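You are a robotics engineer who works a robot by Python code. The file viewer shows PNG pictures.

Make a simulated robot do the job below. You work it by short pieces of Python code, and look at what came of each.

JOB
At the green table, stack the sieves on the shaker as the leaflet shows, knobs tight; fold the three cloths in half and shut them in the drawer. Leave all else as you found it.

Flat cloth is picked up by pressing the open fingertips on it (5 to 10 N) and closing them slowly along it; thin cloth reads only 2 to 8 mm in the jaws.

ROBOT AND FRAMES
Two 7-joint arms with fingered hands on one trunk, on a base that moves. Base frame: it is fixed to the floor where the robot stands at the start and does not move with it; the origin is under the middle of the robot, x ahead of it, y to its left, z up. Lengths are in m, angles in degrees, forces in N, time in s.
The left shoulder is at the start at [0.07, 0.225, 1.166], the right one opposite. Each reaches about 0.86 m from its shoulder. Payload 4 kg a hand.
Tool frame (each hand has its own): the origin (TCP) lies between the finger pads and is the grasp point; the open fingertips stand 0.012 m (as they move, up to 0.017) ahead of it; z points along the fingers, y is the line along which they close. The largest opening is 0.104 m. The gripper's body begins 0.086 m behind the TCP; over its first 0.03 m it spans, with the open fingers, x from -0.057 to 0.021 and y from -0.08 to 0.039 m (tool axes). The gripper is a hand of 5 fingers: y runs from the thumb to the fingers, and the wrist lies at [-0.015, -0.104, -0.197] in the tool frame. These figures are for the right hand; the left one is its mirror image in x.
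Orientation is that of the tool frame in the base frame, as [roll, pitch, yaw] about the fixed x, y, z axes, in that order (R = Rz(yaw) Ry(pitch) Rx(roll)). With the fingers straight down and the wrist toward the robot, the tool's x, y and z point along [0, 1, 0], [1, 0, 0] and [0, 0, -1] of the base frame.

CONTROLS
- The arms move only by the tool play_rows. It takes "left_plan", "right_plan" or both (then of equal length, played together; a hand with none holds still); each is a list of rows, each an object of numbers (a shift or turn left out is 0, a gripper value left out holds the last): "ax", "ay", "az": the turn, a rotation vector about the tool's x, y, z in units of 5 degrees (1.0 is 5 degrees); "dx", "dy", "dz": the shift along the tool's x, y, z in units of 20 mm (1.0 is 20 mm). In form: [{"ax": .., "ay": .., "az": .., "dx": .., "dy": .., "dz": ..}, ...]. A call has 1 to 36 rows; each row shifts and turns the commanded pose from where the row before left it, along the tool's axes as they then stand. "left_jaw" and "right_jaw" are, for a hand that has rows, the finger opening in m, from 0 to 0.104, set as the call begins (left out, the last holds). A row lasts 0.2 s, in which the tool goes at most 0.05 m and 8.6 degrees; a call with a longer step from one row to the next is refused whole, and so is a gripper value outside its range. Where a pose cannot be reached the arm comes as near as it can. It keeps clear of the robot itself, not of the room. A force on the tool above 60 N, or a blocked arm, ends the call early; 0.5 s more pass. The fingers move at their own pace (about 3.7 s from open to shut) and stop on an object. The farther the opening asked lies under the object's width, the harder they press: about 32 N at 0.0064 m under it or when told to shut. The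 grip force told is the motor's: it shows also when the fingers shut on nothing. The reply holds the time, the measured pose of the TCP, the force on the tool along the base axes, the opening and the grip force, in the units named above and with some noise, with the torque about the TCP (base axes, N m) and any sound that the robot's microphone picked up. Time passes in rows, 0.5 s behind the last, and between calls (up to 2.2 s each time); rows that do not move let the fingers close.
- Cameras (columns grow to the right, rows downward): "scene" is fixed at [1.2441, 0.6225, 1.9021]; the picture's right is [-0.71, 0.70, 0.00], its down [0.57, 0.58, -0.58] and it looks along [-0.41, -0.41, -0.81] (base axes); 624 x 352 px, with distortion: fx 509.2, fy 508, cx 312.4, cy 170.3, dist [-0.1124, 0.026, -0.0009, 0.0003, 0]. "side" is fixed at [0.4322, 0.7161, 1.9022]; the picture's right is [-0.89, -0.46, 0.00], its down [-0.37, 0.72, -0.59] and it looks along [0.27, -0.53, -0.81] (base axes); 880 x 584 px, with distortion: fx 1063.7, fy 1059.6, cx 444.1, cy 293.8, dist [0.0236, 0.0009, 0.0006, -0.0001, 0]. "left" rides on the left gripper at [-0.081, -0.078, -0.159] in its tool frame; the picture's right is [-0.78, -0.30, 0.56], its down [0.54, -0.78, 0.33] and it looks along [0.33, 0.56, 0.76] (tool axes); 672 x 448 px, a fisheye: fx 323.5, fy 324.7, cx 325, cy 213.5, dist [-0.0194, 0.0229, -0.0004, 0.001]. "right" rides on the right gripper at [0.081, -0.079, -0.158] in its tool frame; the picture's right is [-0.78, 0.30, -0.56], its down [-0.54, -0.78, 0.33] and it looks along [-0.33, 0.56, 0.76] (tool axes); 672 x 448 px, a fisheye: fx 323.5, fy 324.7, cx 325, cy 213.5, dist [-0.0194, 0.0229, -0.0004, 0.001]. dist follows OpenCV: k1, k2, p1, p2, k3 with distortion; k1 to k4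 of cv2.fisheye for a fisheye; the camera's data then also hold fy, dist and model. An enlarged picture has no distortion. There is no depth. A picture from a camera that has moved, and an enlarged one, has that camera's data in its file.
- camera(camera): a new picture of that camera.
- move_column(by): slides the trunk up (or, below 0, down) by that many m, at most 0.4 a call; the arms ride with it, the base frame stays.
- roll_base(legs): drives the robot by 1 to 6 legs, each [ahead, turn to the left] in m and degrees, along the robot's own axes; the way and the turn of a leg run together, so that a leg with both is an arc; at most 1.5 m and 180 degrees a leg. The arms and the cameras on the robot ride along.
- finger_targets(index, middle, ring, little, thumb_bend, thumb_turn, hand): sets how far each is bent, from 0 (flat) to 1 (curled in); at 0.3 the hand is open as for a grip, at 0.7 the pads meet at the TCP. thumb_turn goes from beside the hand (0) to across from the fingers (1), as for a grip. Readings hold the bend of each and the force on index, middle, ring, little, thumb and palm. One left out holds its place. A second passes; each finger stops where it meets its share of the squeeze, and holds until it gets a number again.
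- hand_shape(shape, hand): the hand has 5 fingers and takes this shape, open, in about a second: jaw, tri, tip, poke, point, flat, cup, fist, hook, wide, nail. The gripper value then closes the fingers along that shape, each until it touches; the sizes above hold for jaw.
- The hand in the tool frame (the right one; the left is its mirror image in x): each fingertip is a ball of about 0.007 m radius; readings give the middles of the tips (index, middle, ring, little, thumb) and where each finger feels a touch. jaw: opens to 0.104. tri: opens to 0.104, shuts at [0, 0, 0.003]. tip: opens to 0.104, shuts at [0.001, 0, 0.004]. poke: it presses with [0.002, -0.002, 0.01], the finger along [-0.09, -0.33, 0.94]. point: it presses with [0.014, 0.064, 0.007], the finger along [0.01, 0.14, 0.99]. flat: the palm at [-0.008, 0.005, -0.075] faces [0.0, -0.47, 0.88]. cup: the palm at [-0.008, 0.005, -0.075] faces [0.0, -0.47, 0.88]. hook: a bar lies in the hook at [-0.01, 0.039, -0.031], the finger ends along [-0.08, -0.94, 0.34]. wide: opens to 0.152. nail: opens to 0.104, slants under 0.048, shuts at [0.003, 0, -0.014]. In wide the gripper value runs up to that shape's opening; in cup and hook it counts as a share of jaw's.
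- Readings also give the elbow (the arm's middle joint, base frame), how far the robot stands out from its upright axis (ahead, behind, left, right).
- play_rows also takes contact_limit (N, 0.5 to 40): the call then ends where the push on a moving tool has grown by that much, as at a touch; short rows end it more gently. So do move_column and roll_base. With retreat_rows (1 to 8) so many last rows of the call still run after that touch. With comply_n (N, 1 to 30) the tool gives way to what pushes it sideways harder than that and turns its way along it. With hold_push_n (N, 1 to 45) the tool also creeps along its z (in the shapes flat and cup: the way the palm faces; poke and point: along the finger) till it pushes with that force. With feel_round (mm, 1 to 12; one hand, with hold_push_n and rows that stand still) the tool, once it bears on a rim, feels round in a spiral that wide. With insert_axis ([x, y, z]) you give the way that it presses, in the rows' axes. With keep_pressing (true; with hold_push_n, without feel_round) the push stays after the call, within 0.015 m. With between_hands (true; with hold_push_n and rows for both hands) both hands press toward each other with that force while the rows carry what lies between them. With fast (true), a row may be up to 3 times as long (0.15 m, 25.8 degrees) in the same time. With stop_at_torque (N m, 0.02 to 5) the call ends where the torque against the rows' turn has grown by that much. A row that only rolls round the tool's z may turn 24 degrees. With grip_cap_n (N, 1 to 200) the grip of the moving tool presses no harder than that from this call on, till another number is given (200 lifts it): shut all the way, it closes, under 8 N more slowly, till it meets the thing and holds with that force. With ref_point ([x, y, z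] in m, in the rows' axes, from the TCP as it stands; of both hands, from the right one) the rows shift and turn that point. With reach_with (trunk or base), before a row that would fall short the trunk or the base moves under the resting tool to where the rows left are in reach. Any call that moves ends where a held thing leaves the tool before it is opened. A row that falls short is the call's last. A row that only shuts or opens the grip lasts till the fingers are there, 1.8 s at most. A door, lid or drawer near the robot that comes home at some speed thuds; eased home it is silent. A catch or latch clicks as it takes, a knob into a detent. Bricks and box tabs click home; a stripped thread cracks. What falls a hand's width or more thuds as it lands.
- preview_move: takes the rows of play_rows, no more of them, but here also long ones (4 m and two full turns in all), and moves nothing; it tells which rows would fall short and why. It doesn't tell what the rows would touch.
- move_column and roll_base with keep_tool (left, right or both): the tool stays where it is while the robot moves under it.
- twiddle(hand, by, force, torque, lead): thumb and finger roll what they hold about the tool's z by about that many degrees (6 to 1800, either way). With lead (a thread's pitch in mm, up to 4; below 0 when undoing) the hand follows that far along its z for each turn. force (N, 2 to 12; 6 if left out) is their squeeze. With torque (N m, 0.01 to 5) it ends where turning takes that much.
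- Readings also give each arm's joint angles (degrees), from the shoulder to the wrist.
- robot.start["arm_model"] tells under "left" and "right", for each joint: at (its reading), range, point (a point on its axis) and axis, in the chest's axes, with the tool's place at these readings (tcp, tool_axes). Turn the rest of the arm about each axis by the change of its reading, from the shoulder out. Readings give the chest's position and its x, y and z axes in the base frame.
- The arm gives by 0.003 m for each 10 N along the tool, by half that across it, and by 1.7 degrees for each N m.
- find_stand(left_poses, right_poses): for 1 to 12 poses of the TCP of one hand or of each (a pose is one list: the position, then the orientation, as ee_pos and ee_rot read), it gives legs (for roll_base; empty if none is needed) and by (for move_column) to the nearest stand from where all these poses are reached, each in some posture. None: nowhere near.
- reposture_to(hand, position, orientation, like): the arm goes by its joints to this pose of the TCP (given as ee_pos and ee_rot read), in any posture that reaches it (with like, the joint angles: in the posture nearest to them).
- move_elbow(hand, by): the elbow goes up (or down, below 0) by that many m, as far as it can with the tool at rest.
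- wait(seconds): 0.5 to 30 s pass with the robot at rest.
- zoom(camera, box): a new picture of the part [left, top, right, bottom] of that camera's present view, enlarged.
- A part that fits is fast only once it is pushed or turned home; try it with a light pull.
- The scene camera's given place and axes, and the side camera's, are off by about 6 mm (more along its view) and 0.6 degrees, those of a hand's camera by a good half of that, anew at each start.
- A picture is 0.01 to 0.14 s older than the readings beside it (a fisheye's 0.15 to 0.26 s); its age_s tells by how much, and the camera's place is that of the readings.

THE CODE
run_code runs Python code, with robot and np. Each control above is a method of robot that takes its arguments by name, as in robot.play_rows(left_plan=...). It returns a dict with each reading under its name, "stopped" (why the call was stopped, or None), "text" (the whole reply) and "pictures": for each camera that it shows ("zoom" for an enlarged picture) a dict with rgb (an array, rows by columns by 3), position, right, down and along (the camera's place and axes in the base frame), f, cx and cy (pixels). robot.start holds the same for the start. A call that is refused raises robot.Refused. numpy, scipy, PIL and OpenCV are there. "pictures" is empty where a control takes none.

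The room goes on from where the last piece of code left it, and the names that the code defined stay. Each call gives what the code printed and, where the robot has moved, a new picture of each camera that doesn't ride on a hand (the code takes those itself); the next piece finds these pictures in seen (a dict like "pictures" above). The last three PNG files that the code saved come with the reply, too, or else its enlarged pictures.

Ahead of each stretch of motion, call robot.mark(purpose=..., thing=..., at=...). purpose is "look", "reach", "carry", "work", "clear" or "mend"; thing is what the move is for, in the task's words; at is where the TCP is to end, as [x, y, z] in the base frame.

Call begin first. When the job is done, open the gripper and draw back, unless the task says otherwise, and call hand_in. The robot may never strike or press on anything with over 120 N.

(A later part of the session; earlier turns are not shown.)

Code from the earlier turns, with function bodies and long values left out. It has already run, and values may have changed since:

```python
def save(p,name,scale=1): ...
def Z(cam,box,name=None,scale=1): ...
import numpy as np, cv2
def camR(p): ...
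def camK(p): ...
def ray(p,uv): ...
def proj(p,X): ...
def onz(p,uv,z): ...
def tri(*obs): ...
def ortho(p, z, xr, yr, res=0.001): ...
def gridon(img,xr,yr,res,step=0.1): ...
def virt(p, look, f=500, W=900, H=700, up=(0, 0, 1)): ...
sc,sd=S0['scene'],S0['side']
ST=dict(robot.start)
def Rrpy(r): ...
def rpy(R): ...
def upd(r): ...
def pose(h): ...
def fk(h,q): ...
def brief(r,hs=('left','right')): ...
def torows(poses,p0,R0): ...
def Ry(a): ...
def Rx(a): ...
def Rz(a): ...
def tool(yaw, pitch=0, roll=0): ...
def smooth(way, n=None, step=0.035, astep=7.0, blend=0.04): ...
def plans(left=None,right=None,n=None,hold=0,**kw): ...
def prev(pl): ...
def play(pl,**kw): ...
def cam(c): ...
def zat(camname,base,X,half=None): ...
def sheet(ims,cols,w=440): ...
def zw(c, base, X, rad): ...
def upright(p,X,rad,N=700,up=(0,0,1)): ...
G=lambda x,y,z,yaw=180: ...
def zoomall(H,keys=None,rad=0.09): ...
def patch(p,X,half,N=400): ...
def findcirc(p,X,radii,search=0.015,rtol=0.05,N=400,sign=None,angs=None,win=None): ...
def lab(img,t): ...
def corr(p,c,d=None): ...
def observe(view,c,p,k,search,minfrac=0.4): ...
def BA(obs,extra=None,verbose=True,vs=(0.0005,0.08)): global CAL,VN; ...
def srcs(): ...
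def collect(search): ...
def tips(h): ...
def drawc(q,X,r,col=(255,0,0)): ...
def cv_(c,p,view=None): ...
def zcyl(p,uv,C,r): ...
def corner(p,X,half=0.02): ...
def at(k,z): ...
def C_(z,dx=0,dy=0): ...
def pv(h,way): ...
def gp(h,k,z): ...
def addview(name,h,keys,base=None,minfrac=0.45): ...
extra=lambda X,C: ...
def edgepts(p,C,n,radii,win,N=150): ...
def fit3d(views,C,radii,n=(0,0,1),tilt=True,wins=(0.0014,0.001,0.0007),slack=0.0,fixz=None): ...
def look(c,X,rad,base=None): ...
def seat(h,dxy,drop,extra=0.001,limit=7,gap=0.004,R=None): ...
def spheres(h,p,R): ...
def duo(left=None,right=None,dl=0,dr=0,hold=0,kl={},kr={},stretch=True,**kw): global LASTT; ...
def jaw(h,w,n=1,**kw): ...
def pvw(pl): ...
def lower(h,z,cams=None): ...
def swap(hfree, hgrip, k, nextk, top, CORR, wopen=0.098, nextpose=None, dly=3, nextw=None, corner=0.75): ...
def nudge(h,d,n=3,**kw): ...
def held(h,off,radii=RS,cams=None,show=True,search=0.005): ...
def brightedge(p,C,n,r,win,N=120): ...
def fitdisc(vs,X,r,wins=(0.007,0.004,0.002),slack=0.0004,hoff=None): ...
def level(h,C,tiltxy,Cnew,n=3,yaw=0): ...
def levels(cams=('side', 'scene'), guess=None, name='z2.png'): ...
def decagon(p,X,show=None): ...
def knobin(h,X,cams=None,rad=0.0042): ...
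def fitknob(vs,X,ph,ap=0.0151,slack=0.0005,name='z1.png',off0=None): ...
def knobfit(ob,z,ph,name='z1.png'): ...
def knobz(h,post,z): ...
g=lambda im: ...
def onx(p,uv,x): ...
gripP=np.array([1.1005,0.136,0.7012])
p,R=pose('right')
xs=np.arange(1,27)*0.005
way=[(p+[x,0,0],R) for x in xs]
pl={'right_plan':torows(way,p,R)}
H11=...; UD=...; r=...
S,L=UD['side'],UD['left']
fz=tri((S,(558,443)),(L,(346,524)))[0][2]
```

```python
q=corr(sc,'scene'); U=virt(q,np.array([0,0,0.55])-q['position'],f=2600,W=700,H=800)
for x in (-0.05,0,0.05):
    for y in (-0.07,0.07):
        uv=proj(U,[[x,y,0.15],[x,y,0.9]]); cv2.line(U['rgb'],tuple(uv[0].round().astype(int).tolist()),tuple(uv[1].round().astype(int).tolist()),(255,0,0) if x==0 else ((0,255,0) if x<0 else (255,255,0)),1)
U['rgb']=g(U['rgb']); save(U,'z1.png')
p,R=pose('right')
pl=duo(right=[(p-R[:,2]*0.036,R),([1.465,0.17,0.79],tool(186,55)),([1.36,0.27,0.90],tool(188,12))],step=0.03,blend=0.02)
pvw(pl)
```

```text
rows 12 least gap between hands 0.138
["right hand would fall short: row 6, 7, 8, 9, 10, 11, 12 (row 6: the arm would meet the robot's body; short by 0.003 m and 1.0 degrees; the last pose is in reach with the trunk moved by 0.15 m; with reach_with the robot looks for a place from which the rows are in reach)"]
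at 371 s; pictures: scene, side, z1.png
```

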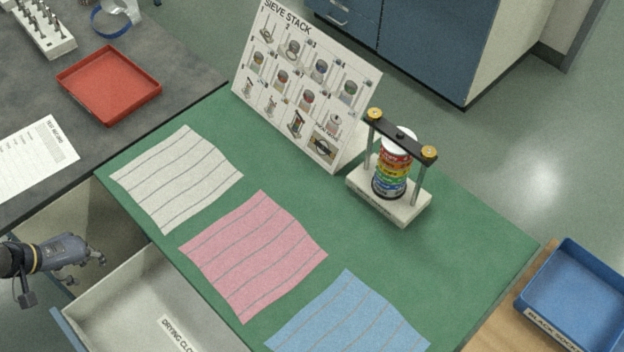

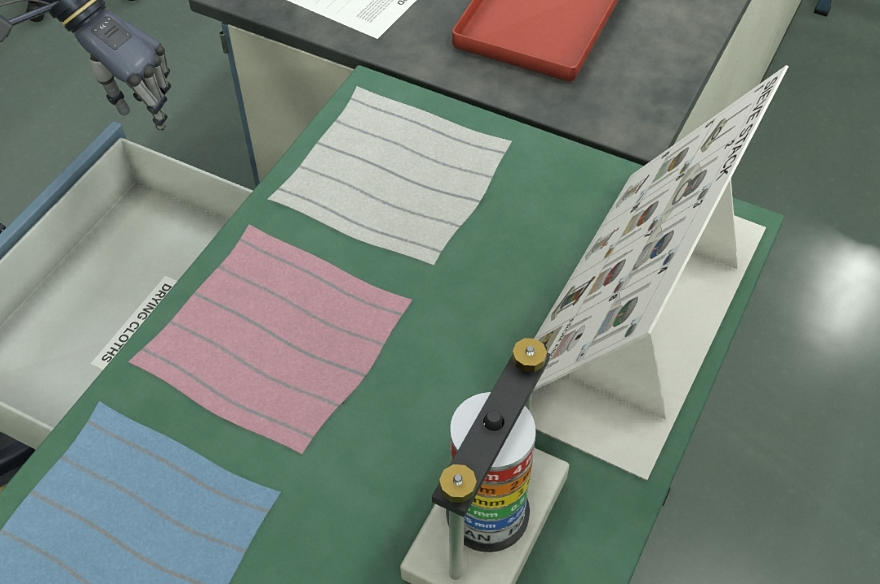

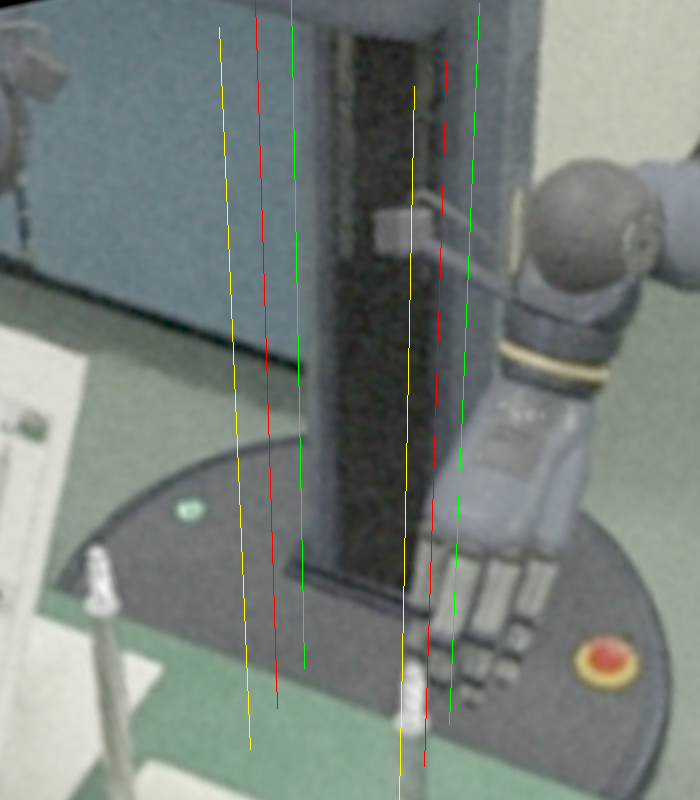

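```python
import inspect, glob
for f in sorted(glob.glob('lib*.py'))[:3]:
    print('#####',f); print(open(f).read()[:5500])
a=cam('scene'); b=cam('side'); save(a,'a.png',2); save(b,'b.png',1.3)
```

```text
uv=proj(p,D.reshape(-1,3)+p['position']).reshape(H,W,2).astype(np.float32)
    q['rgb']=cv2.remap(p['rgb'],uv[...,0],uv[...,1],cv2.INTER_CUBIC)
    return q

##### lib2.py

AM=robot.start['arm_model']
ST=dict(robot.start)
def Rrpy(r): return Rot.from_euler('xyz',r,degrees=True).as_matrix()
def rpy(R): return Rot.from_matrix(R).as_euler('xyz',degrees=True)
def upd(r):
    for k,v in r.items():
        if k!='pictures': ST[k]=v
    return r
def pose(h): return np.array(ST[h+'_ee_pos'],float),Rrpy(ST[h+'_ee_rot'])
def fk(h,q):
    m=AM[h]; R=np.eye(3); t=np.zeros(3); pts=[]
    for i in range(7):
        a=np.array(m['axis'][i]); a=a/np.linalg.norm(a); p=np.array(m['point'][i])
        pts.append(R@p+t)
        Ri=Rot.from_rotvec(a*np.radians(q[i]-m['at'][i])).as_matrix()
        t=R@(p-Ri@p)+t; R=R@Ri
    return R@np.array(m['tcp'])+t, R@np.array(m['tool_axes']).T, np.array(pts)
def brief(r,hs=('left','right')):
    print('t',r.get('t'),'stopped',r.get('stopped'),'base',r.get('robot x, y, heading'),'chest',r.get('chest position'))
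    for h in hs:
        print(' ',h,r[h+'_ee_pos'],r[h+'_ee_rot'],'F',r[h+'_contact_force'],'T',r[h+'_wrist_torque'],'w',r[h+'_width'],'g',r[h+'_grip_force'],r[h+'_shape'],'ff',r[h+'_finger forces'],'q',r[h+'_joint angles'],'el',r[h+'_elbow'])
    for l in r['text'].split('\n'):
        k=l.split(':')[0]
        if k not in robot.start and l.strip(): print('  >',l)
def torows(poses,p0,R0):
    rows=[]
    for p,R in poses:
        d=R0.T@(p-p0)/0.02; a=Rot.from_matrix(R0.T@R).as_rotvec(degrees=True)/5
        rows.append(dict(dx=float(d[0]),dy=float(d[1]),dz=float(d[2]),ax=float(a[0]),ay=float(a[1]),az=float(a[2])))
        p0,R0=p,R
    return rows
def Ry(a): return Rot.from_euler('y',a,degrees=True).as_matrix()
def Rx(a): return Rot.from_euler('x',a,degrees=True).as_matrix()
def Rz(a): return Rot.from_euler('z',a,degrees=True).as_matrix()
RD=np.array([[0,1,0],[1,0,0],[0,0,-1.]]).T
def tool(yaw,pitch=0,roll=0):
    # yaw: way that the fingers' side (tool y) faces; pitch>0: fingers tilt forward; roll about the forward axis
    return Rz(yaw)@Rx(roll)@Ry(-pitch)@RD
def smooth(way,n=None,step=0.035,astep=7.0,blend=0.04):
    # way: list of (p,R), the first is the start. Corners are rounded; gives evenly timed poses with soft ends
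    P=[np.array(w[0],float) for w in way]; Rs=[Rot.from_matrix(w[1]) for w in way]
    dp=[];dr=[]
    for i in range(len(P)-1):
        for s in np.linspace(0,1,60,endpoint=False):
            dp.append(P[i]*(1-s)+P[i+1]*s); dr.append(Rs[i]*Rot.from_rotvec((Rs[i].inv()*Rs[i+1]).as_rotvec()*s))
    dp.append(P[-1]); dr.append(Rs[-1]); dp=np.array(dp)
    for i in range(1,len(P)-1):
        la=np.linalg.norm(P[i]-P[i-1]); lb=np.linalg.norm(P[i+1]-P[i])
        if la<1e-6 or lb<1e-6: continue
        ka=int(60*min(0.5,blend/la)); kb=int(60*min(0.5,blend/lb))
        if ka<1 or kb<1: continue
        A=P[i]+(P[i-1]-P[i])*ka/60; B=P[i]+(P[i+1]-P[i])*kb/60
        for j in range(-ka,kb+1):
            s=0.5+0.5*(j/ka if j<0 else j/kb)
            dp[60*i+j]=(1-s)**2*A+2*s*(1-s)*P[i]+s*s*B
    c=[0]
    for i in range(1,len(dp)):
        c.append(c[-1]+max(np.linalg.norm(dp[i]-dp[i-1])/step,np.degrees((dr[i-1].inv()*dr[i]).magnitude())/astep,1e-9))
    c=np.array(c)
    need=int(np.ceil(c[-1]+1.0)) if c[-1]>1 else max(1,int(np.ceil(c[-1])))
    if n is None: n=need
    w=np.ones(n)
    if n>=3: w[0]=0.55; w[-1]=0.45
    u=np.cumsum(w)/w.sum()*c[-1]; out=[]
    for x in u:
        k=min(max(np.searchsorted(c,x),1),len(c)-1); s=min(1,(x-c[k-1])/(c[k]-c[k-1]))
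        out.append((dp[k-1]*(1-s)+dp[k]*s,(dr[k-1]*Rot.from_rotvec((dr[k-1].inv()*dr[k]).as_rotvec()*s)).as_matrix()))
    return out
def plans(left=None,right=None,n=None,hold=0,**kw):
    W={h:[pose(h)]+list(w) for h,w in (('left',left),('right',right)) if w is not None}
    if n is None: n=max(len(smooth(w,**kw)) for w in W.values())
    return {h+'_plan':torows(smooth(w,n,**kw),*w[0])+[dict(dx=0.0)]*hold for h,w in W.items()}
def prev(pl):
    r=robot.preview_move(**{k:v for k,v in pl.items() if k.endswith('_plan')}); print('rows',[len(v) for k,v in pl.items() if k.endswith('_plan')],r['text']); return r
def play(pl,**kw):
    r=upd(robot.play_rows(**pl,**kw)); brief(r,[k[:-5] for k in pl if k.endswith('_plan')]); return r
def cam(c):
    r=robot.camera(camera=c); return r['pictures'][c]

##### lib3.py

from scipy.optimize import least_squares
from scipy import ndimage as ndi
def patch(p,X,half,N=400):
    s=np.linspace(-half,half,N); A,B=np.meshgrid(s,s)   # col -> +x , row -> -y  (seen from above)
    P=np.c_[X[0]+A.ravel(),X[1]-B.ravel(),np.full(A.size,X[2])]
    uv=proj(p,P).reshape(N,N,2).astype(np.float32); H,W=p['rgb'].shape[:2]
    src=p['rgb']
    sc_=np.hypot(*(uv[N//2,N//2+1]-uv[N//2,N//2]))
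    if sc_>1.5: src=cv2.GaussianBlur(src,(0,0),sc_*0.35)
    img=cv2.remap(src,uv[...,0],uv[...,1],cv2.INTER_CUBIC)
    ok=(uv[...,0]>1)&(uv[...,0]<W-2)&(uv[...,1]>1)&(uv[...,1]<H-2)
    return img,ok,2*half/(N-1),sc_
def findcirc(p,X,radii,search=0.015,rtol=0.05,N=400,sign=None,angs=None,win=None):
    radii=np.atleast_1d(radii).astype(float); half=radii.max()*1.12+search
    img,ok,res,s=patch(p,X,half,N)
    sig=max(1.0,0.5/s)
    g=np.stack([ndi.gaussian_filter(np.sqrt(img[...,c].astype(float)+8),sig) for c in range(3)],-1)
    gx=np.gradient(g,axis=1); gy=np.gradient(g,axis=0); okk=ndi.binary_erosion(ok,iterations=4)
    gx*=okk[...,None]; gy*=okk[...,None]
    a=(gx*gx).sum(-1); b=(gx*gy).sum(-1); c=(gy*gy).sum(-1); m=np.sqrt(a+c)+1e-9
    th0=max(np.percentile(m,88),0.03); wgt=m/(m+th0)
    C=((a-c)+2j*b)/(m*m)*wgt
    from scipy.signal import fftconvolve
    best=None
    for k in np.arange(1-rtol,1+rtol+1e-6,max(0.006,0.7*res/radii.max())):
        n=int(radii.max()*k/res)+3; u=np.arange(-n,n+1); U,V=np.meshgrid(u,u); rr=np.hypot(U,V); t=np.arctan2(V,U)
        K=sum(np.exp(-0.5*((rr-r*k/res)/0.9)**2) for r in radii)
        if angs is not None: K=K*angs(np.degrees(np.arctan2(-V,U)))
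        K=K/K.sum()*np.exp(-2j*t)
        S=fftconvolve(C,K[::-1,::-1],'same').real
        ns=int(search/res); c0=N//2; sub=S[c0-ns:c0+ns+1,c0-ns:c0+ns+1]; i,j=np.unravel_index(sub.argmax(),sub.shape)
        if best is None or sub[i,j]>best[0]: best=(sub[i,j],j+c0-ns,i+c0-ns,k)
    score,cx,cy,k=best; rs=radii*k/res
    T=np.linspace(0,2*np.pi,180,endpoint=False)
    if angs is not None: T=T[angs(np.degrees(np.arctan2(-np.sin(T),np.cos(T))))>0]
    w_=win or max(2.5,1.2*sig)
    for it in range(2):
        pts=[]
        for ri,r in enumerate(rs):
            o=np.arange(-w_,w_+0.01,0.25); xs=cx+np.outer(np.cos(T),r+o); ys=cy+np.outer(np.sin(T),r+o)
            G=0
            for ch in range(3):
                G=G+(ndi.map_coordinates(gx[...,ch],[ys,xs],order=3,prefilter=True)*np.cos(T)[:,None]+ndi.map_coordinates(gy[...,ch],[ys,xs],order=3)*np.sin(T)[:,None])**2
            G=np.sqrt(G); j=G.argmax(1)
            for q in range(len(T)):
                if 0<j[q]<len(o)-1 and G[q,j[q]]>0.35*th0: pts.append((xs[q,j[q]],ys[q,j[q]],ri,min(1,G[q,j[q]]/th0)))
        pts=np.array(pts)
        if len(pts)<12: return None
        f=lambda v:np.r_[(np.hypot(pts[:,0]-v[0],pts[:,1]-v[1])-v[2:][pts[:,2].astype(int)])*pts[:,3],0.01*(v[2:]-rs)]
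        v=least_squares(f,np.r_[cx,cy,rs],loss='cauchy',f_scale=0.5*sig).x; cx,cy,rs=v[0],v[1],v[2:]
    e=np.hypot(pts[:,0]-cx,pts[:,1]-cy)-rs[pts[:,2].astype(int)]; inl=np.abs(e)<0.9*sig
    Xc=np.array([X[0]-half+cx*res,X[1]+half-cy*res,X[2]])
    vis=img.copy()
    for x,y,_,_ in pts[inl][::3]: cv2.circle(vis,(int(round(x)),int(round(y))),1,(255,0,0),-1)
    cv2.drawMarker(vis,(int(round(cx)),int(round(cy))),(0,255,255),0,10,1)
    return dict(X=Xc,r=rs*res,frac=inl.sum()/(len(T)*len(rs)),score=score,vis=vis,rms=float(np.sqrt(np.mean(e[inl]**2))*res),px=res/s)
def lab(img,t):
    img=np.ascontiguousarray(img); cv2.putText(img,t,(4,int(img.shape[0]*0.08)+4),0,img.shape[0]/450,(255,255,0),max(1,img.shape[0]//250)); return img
at 371 s; pictures: a.png, b.png
```

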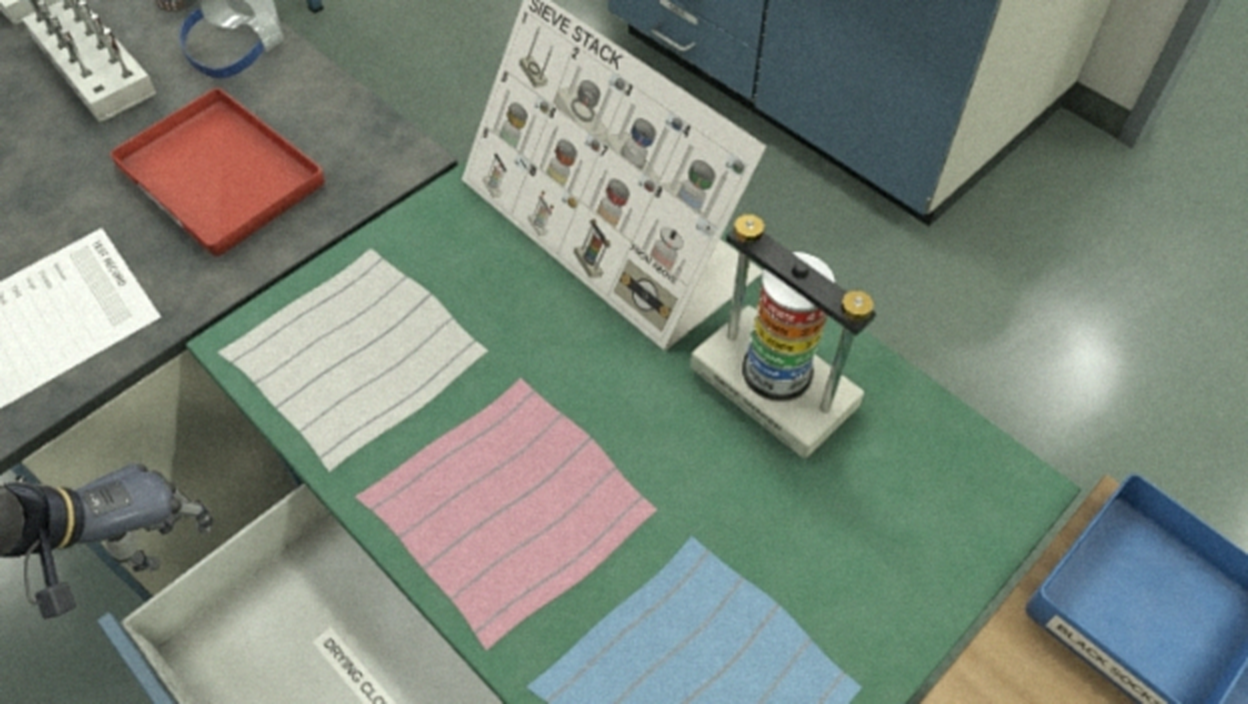

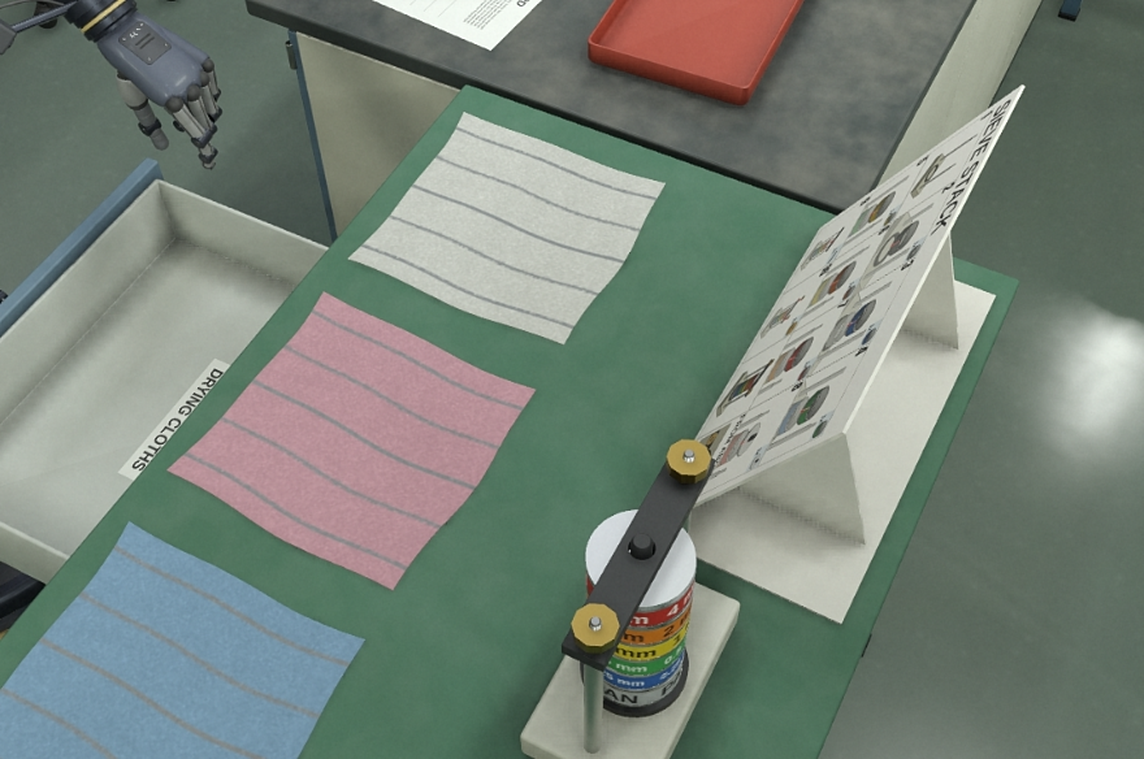

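```python
p,R=pose('right')
p1=p-0.042*R[:,2]+np.array([0.0,0,-0.006])
p2=np.array([1.470,0.145,0.745])
pl=plans(right=[(p1,R),(p2,tool(181,70))],step=0.02,blend=0.012)
pl['right_plan']=[dict(dx=0.0)]*5+pl['right_plan']
print(p1,len(pl['right_plan']))
ok=pvw(pl)
```

```text
[1.4646 0.1366 0.706 ] 10
['every row is in reach']
at 371 s; pictures: scene, side
```

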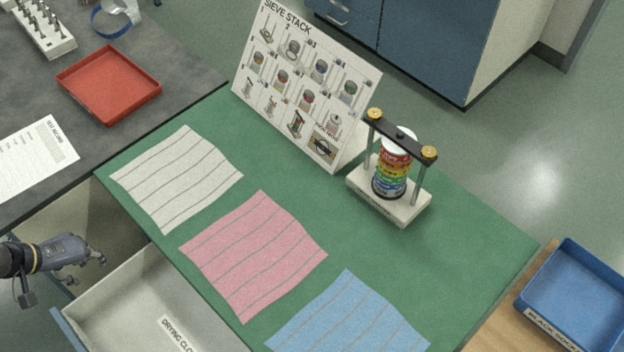

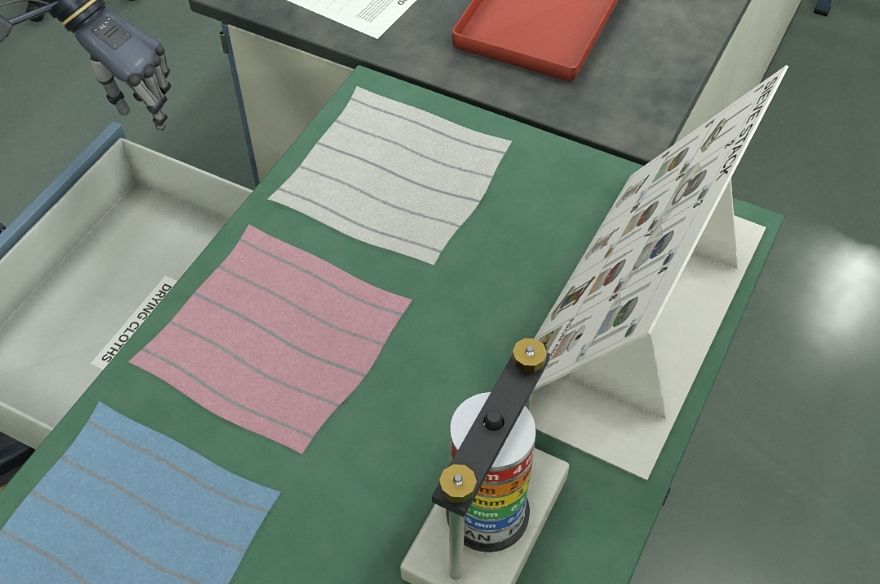

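```python
robot.mark(purpose='clear',thing='drawer handle',at=[1.470,0.145,0.745])
r=jaw('right',0.045)
assert ST['right_width']>0.035
p,R=pose('right')
p1=p-0.042*R[:,2]+np.array([0.0,0,-0.006])
pl=plans(right=[(p1,R),(np.array([1.470,0.145,0.745]),tool(181,70))],step=0.02,blend=0.012)
r=play(pl)
h=cam('right'); save(h,'h.png',1.4)
```

```text
t 373.1 stopped None base [1.7353, 0.168, 179.1] chest [1.7325, 0.1664, 1.0856]
  right [1.4234, 0.1358, 0.7004] [105.9, 0.7, -88.8] F [-0.2, 0.8, -1.8] T [-0.31, 0.18, 0.27] w 0.0439 g 0.1 jaw ff [0.1, 0.0, 0.0, 0.0, 0.1, 0.0] q [5.9, 13.0, -94.1, 86.8, -105.1, -96.0, 104.6] el [1.635, 0.448, 0.761]
  > left_mean force: [-1.09, -1.88, -0.72]
  > right_mean force: [-0.34, 1.21, -1.64]
  > right joints allow a turn about the tool's z of: [80.0, -190.0]
t 374.5 stopped None base [1.7353, 0.168, 179.1] chest [1.7325, 0.1664, 1.0855]
  right [1.4773, 0.1456, 0.7462] [109.9, -0.6, -89.2] F [0.6, 1.4, -1.6] T [-0.3, 0.1, 0.1] w 0.0439 g 0.0 jaw ff [0.1, 0.0, 0.0, 0.0, 0.0, 0.0] q [0.4, 16.7, -96.7, 101.3, -108.2, -96.4, 94.2] el [1.667, 0.469, 0.764]
  > right joints allow a turn about the tool's z of: [100.0, -110.0]
at 374 s; pictures: scene, side, h.png
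```

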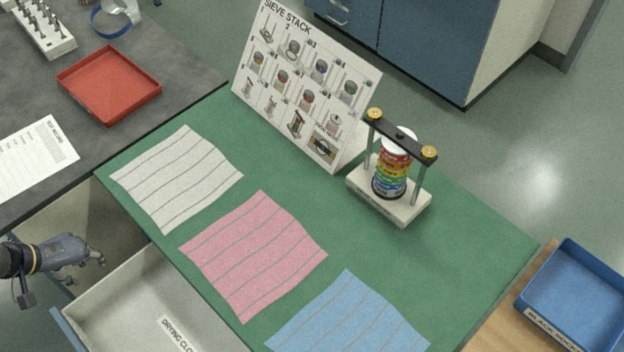

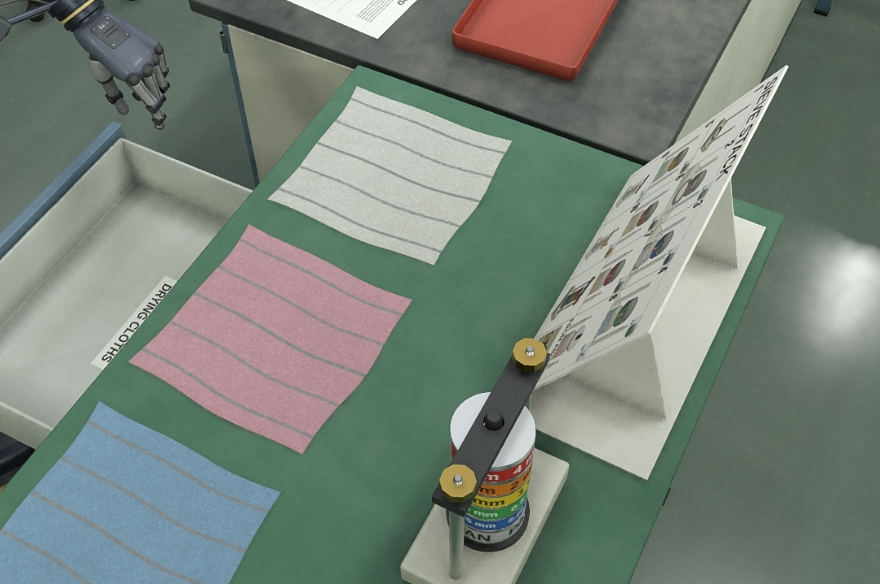

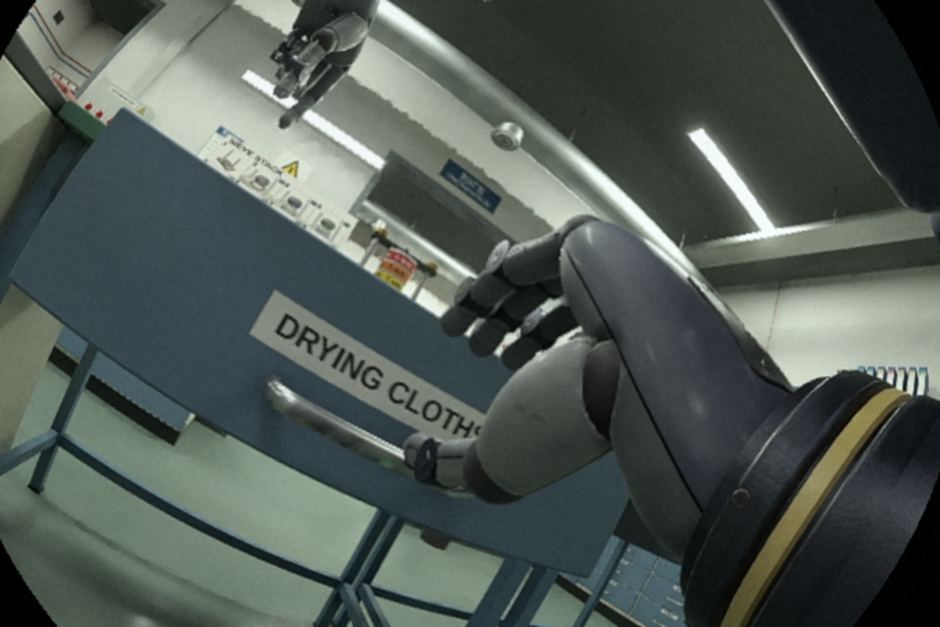

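```python
robot.mark(purpose='reach',thing='pink cloth',at=[1.477,0.146,0.896])
r=upd(robot.move_column(by=0.15)); brief(r)
r=upd(robot.hand_shape(shape='jaw',hand='left')); brief(r,['left'])
```

```text
t 376.8 stopped None base [1.7353, 0.168, 179.1] chest [1.7323, 0.1663, 1.2351]
  left [1.2729, -0.0277, 1.0495] [175.0, 0.2, -94.5] F [0.3, -0.2, 1.3] T [-0.09, 0.06, 0.05] w 0.048 g 0.1 tip ff [0.0, 0.1, 0.1, 0.0, 0.0, 0.0] q [81.9, 64.6, -80.6, 138.2, 49.6, -79.5, 72.1] el [1.497, -0.345, 1.216]
  right [1.477, 0.1452, 0.8953] [109.9, -0.6, -89.3] F [0.3, 1.7, 0.4] T [-0.31, -0.26, 0.4] w 0.0439 g 0.1 jaw ff [0.1, 0.0, 0.0, 0.1, 0.0, 0.0] q [0.9, 16.6, -97.2, 101.1, -107.9, -96.9, 94.2] el [1.665, 0.468, 0.913]
t 377.7 stopped None base [1.7353, 0.168, 179.1] chest [1.7325, 0.1664, 1.2351]
  left [1.273, -0.0277, 1.0501] [175.0, 0.2, -94.5] F [0.2, -0.3, 1.3] T [-0.09, 0.05, 0.04] w 0.0938 g 0.1 jaw ff [0.0, 0.1, 0.0, 0.1, 0.0, 0.0] q [81.9, 64.6, -80.5, 138.2, 49.7, -79.5, 72.0] el [1.497, -0.345, 1.216]
at 378 s; pictures: scene, side
```

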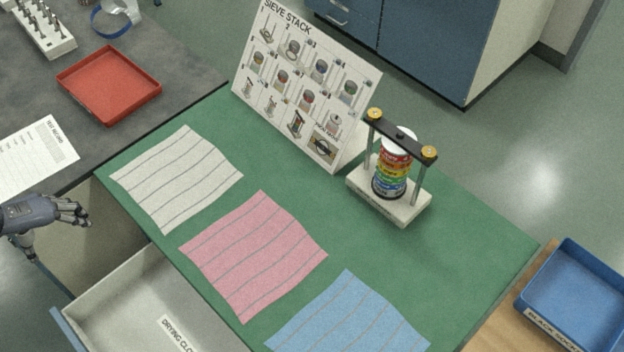

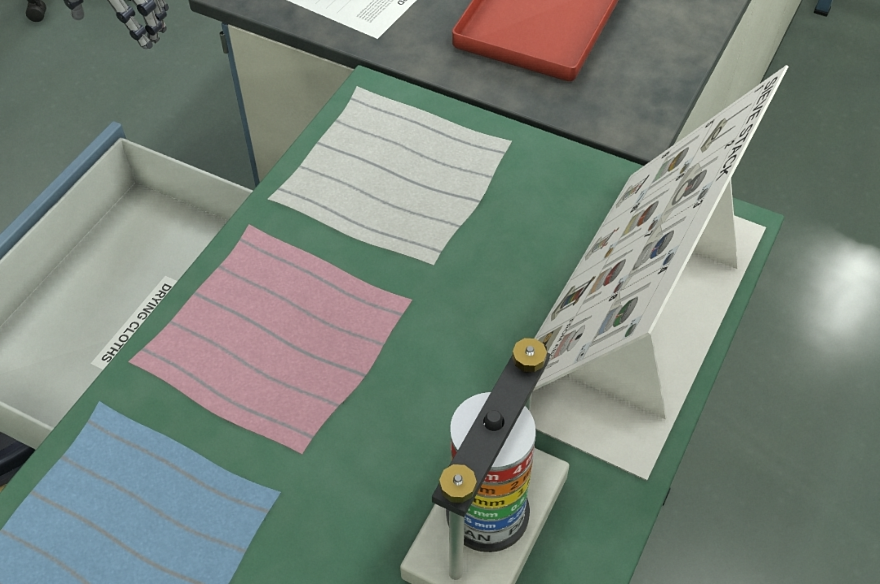

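```python
print(ST['right_fingertips'],ST['left_fingertips'])
def CR(h,yaw=12,pitch=2,roll=4,head=180):
    s=1 if h=='right' else -1
    return tool(head+s*yaw,pitch,s*roll)
for h in('left','right'):
    R=CR(h); print(h,(R@np.array([-0.015 if h=='right' else 0.015,-0.104,-0.197])).round(3),(R@np.array([0.081 if h=='right' else -0.081,-0.079,-0.158])).round(3))
    T=np.array(ST['right_fingertips']); 
    if h=='left': T[:,0]*=-1
    print((T@R.T).round(4))
```

```text
[[0.006, 0.03, 0.0048], [-0.011, 0.0295, 0.0045], [-0.028, 0.0297, -0.0001], [-0.0433, 0.0319, -0.0122], [-0.0002, -0.0313, 0.0031]] [[-0.0065, 0.0584, 0.0031], [0.0102, 0.0538, 0.0049], [0.0271, 0.0506, 0.0016], [0.0427, 0.0468, -0.0152], [0.0006, -0.0586, 0.0014]]
left [ 0.102 -0.051  0.192] [0.097 0.051 0.16 ]
[[-0.0282  0.0124 -0.0033]
 [-0.0312 -0.0043 -0.0042]
 [-0.0349 -0.0212 -0.0008]
 [-0.0399 -0.0366  0.0103]
 [ 0.0305 -0.0064 -0.0042]]
right [0.102 0.051 0.192] [ 0.097 -0.051  0.16 ]
[[-0.0282 -0.0124 -0.0033]
 [-0.0312  0.0043 -0.0042]
 [-0.0349  0.0212 -0.0008]
 [-0.0399  0.0366  0.0103]
 [ 0.0305  0.0064 -0.0042]]
at 378 s; pictures: none, as the robot has not moved
```

```python
def CR(h,yaw=12,pitch=1.8,roll=3,head=180):
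    s=1 if h=='right' else -1
    return tool(head+s*yaw,pitch,s*roll)
GP={'pink':((0.961,0.055),(0.967,0.246)),'white':((0.966,-0.253),(0.963,-0.063)),'blue':((0.963,0.362),(0.963,0.552))}
def seq(name,h):
    i=0 if h=='left' else 1; gx,gy=GP[name][i]; dy=0.148+(-0.095,0.095)[i]
    return [((gx,gy,0.90),CR(h)),((gx,gy,0.833),CR(h)),((gx,gy,0.96),CR(h)),((1.165,dy,0.96),CR(h)),((1.17,dy,0.81),CR(h,pitch=8)),((1.26,dy,0.712),CR(h,pitch=15)),((1.26,dy,0.84),CR(h,pitch=10))]
def shifted(way,bx,cz,head=179.1):
    b0=np.array([*ST['robot x, y, heading'][:2],0]); h0=ST['robot x, y, heading'][2]; b1=np.array([bx,0.171,0]); Q=Rz(h0-head)
    return [(b0+Q@(np.array(p,float)-b1)+[0,0,ST['chest position'][2]-cz],Q@R) for p,R in way]
def pvs(name,bx,cz,head=179.1):
    pl={}
    for h in('left','right'):
        first=[((1.18,0.148+(-0.095 if h=='left' else 0.095),0.92),CR(h))]
        pl[h+'_plan']=torows([(np.array(p),R) for p,R in first]+shifted(seq(name,h),bx,cz,head),*pose(h))
    r=robot.preview_move(**pl); print(name,bx,cz,head,[l for l in r['text'].split('\n') if 'fingertips' not in l])
for name in GP:
    pvs(name,1.52,1.235)
```

```text
pink 1.52 1.235 179.1 ['left hand would fall short: row 5, 6, 8 (row 5: joint 4 at its end (1 is at the shoulder); short by 0.038 m and 0.0 degrees; the last pose is in reach with the trunk moved by 0.05 m; with reach_with the robot looks for a place from which the rows are in reach)', 'right hand would fall short: row 5 (row 5: joint 4 at its end (1 is at the shoulder); short by 0.011 m and 0.0 degrees; the last pose is in reach with the trunk moved by 0.05 m; with reach_with the robot looks for a place from which the rows are in reach)']
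white 1.52 1.235 179.1 ['left hand would fall short: row 5, 6, 8 (row 5: joint 4 at its end (1 is at the shoulder); short by 0.083 m and 0.0 degrees; the last pose is in reach with the trunk moved by 0.05 m; with reach_with the robot looks for a place from which the rows are in reach)', "right hand would fall short: row 3, 5 (row 3: the arm would meet the robot's body; short by 0.045 m and 0.0 degrees; the last pose is in reach with the trunk moved by 0.05 m; with reach_with the robot looks for a place from which the rows are in reach)"]
blue 1.52 1.235 179.1 ['left hand would fall short: row 5, 6, 8 (row 5: joint 4 at its end (1 is at the shoulder); short by 0.044 m and 0.0 degrees; the last pose is in reach with the trunk moved by 0.05 m; with reach_with the robot looks for a place from which the rows are in reach)', 'right hand would fall short: row 5 (row 5: joint 4 at its end (1 is at the shoulder); short by 0.047 m and 0.0 degrees; the last pose is in reach with the trunk moved by 0.05 m; with reach_with the robot looks for a place from which the rows are in reach)']
at 380 s; pictures: scene, side
```

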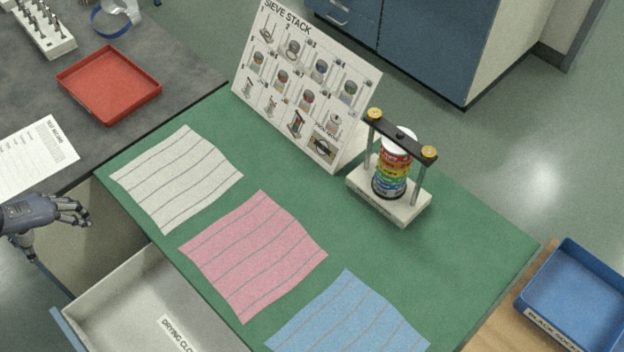

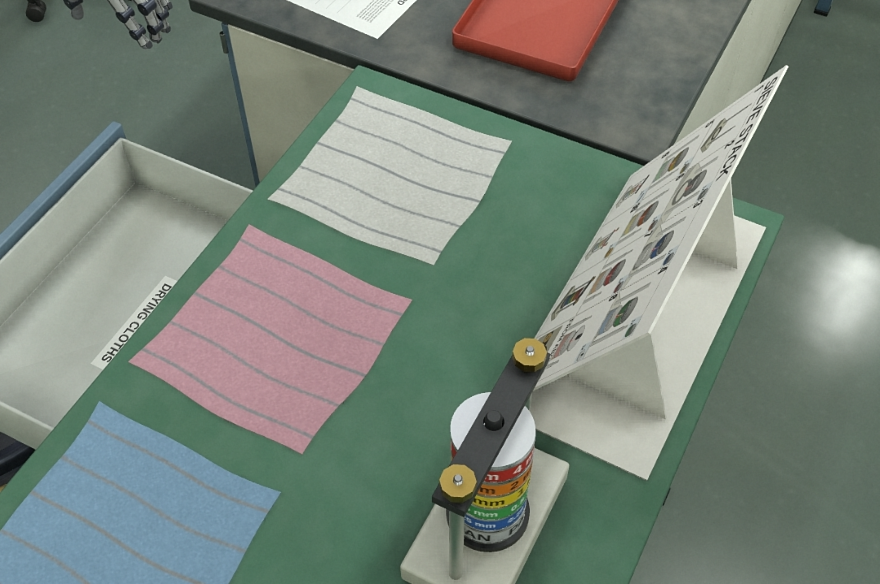

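```python
import re
def pvs(name,bx,cz,head=179.1):
    pl={}
    for h in('left','right'):
        first=[((1.18,0.148+(-0.095 if h=='left' else 0.095),0.92),CR(h))]
        pl[h+'_plan']=torows([(np.array(p),R) for p,R in first]+shifted(seq(name,h),bx,cz,head),*pose(h))
    r=robot.preview_move(**pl); print(name,bx,cz,head,[re.sub(r'; the last.*|; with reach.*|\(1 is at the shoulder\)| hand would fall short','',l) for l in r['text'].split('\n') if 'fingertips' not in l])
for bx,cz in((1.52,1.33),(1.54,1.31),(1.56,1.28),(1.58,1.235),(1.50,1.36)):
    for name in GP: pvs(name,bx,cz)
```

```text
pink 1.52 1.33 179.1 ['every row is in reach']
white 1.52 1.33 179.1 ["right: row 2, 3, 4 (row 2: the arm would meet the robot's body; short by 0.024 m and 0.0 degrees; another posture of the arm reaches the last pose"]
blue 1.52 1.33 179.1 ['every row is in reach']
pink 1.54 1.31 179.1 ['every row is in reach']
white 1.54 1.31 179.1 ["right: row 2, 3, 4 (row 2: the arm would meet the robot's body; short by 0.026 m and 0.0 degrees; another posture of the arm reaches the last pose"]
blue 1.54 1.31 179.1 ['every row is in reach']
pink 1.56 1.28 179.1 ['every row is in reach']
white 1.56 1.28 179.1 ["right: row 2, 3, 4 (row 2: the arm would meet the robot's body; short by 0.023 m and 0.0 degrees; another posture of the arm reaches the last pose"]
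blue 1.56 1.28 179.1 ['every row is in reach']
pink 1.58 1.235 179.1 ['every row is in reach']
white 1.58 1.235 179.1 ["right: row 2, 3, 4 (row 2: the arm would meet the robot's body; short by 0.023 m and 0.0 degrees; another posture of the arm reaches the last pose"]
blue 1.58 1.235 179.1 ['every row is in reach']
pink 1.5 1.36 179.1 ['every row is in reach']
white 1.5 1.36 179.1 ["right: row 2, 3, 4 (row 2: the arm would meet the robot's body; short by 0.031 m and 0.0 degrees; another posture of the arm reaches the last pose"]
blue 1.5 1.36 179.1 ["left: row 3 (row 3: the arm would meet the robot's body; short by 0.007 m and 0.0 degrees; another posture of the arm reaches the last pose"]
at 383 s; pictures: scene, side
```

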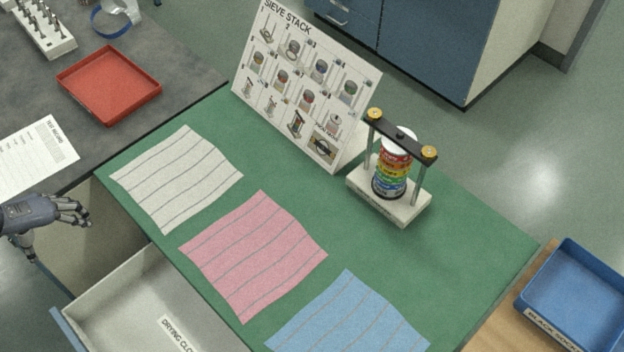

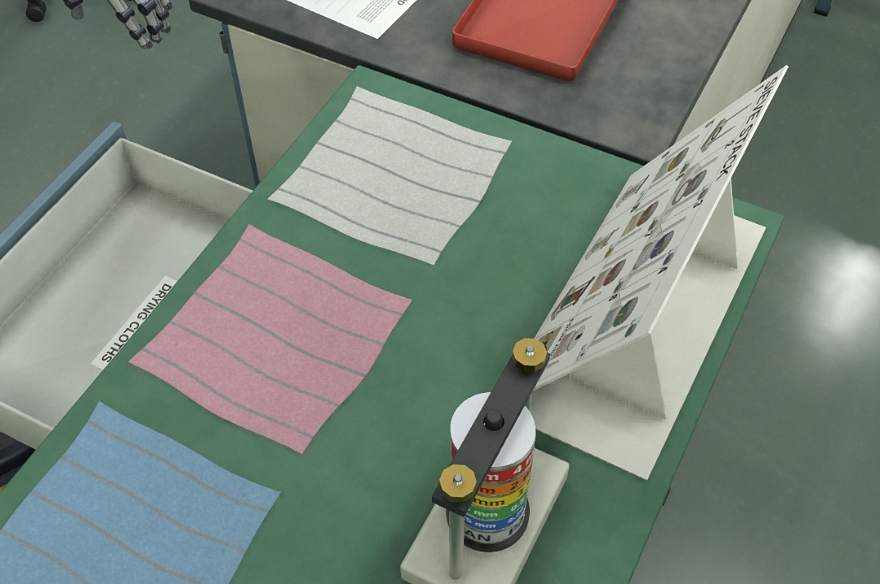

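```python
def shifted(way,bx,cz,head=179.1,by=0.167):
    b0=np.array([*ST['robot x, y, heading'][:2],0]); h0=ST['robot x, y, heading'][2]; b1=np.array([bx,by,0]); Q=Rz(h0-head)
    return [(b0+Q@(np.array(p,float)-b1)+[0,0,ST['chest position'][2]-cz],Q@R) for p,R in way]
for bx,cz,hd in((1.57,1.235,181),(1.57,1.235,182.5),(1.58,1.235,181.5),(1.56,1.27,181.5)):
    for name in GP: pvs(name,bx,cz,hd)
```

```text
pink 1.57 1.235 181 ['every row is in reach']
white 1.57 1.235 181 ["right: row 3, 4 (row 3: the arm would meet the robot's body; short by 0.053 m and 0.0 degrees; another posture of the arm reaches the last pose"]
blue 1.57 1.235 181 ['every row is in reach']
pink 1.57 1.235 182.5 ['every row is in reach']
white 1.57 1.235 182.5 ["right: row 3 (row 3: the arm would meet the robot's body; short by 0.02 m and 0.0 degrees; another posture of the arm reaches the last pose"]
blue 1.57 1.235 182.5 ["left: row 3 (row 3: the arm would meet the robot's body; short by 0.022 m and 0.0 degrees; another posture of the arm reaches the last pose"]
pink 1.58 1.235 181.5 ['every row is in reach']
white 1.58 1.235 181.5 ["right: row 2, 3, 4 (row 2: the arm would meet the robot's body; short by 0.005 m and 0.0 degrees; another posture of the arm reaches the last pose"]
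blue 1.58 1.235 181.5 ["left: row 3 (row 3: the arm would meet the robot's body; short by 0.018 m and 0.0 degrees; another posture of the arm reaches the last pose"]
pink 1.56 1.27 181.5 ['every row is in reach']
white 1.56 1.27 181.5 ["right: row 2, 3, 4 (row 2: the arm would meet the robot's body; short by 0.003 m and 0.0 degrees; another posture of the arm reaches the last pose"]
blue 1.56 1.27 181.5 ["left: row 3 (row 3: the arm would meet the robot's body; short by 0.021 m and 0.0 degrees; another posture of the arm reaches the last pose"]
at 385 s; pictures: scene, side
```

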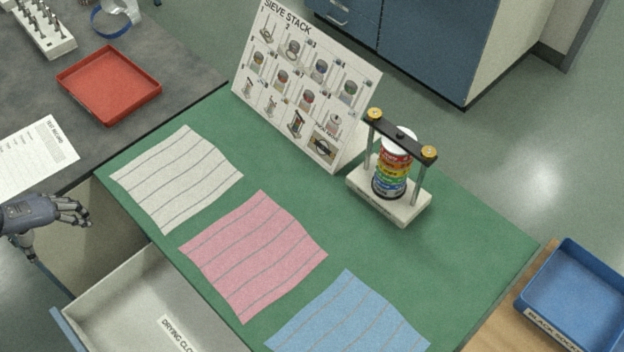

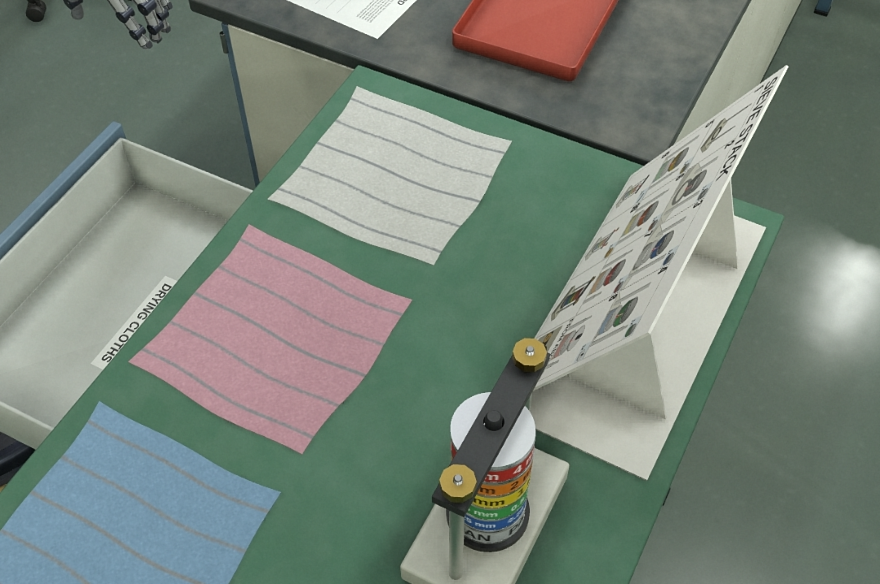

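```python
YW={'pink':(12,12),'white':(8,20),'blue':(20,8)}
GP={'pink':((0.961,0.055),(0.967,0.246)),'white':((0.966,-0.248),(0.963,-0.063)),'blue':((0.963,0.358),(0.963,0.543))}
def seq(name,h):
    i=0 if h=='left' else 1; gx,gy=GP[name][i]; dy=0.148+(-0.093,0.093)[i]; w=YW[name][i]
    return [((gx,gy,0.90),CR(h,w)),((gx,gy,0.833),CR(h,w)),((gx,gy,0.96),CR(h,w)),((1.165,dy,0.96),CR(h)),((1.17,dy,0.81),CR(h,pitch=8)),((1.26,dy,0.712),CR(h,pitch=15)),((1.26,dy,0.84),CR(h,pitch=10))]
for bx,cz,hd in((1.575,1.235,180.5),(1.575,1.235,181.2),(1.56,1.27,180.7),(1.575,1.235,187)):
    for name in GP: pvs(name,bx,cz,hd)
```

```text
pink 1.575 1.235 180.5 ['every row is in reach']
white 1.575 1.235 180.5 ["right: row 3, 4 (row 3: the arm would meet the robot's body; short by 0.052 m and 0.0 degrees; another posture of the arm reaches the last pose"]
blue 1.575 1.235 180.5 ['every row is in reach']
pink 1.575 1.235 181.2 ['every row is in reach']
white 1.575 1.235 181.2 ["right: row 3 (row 3: the arm would meet the robot's body; short by 0.028 m and 0.0 degrees; another posture of the arm reaches the last pose"]
blue 1.575 1.235 181.2 ['every row is in reach']
pink 1.56 1.27 180.7 ['every row is in reach']
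white 1.56 1.27 180.7 ["right: row 3, 4 (row 3: the arm would meet the robot's body; short by 0.053 m and 0.0 degrees; another posture of the arm reaches the last pose"]
blue 1.56 1.27 180.7 ['every row is in reach']
pink 1.575 1.235 187 ['every row is in reach']
white 1.575 1.235 187 ['every row is in reach']
blue 1.575 1.235 187 ["left: row 2, 3, 4 (row 2: the arm would meet the robot's body; short by 0.011 m and 0.0 degrees; another posture of the arm reaches the last pose"]
at 388 s; pictures: scene, side
```

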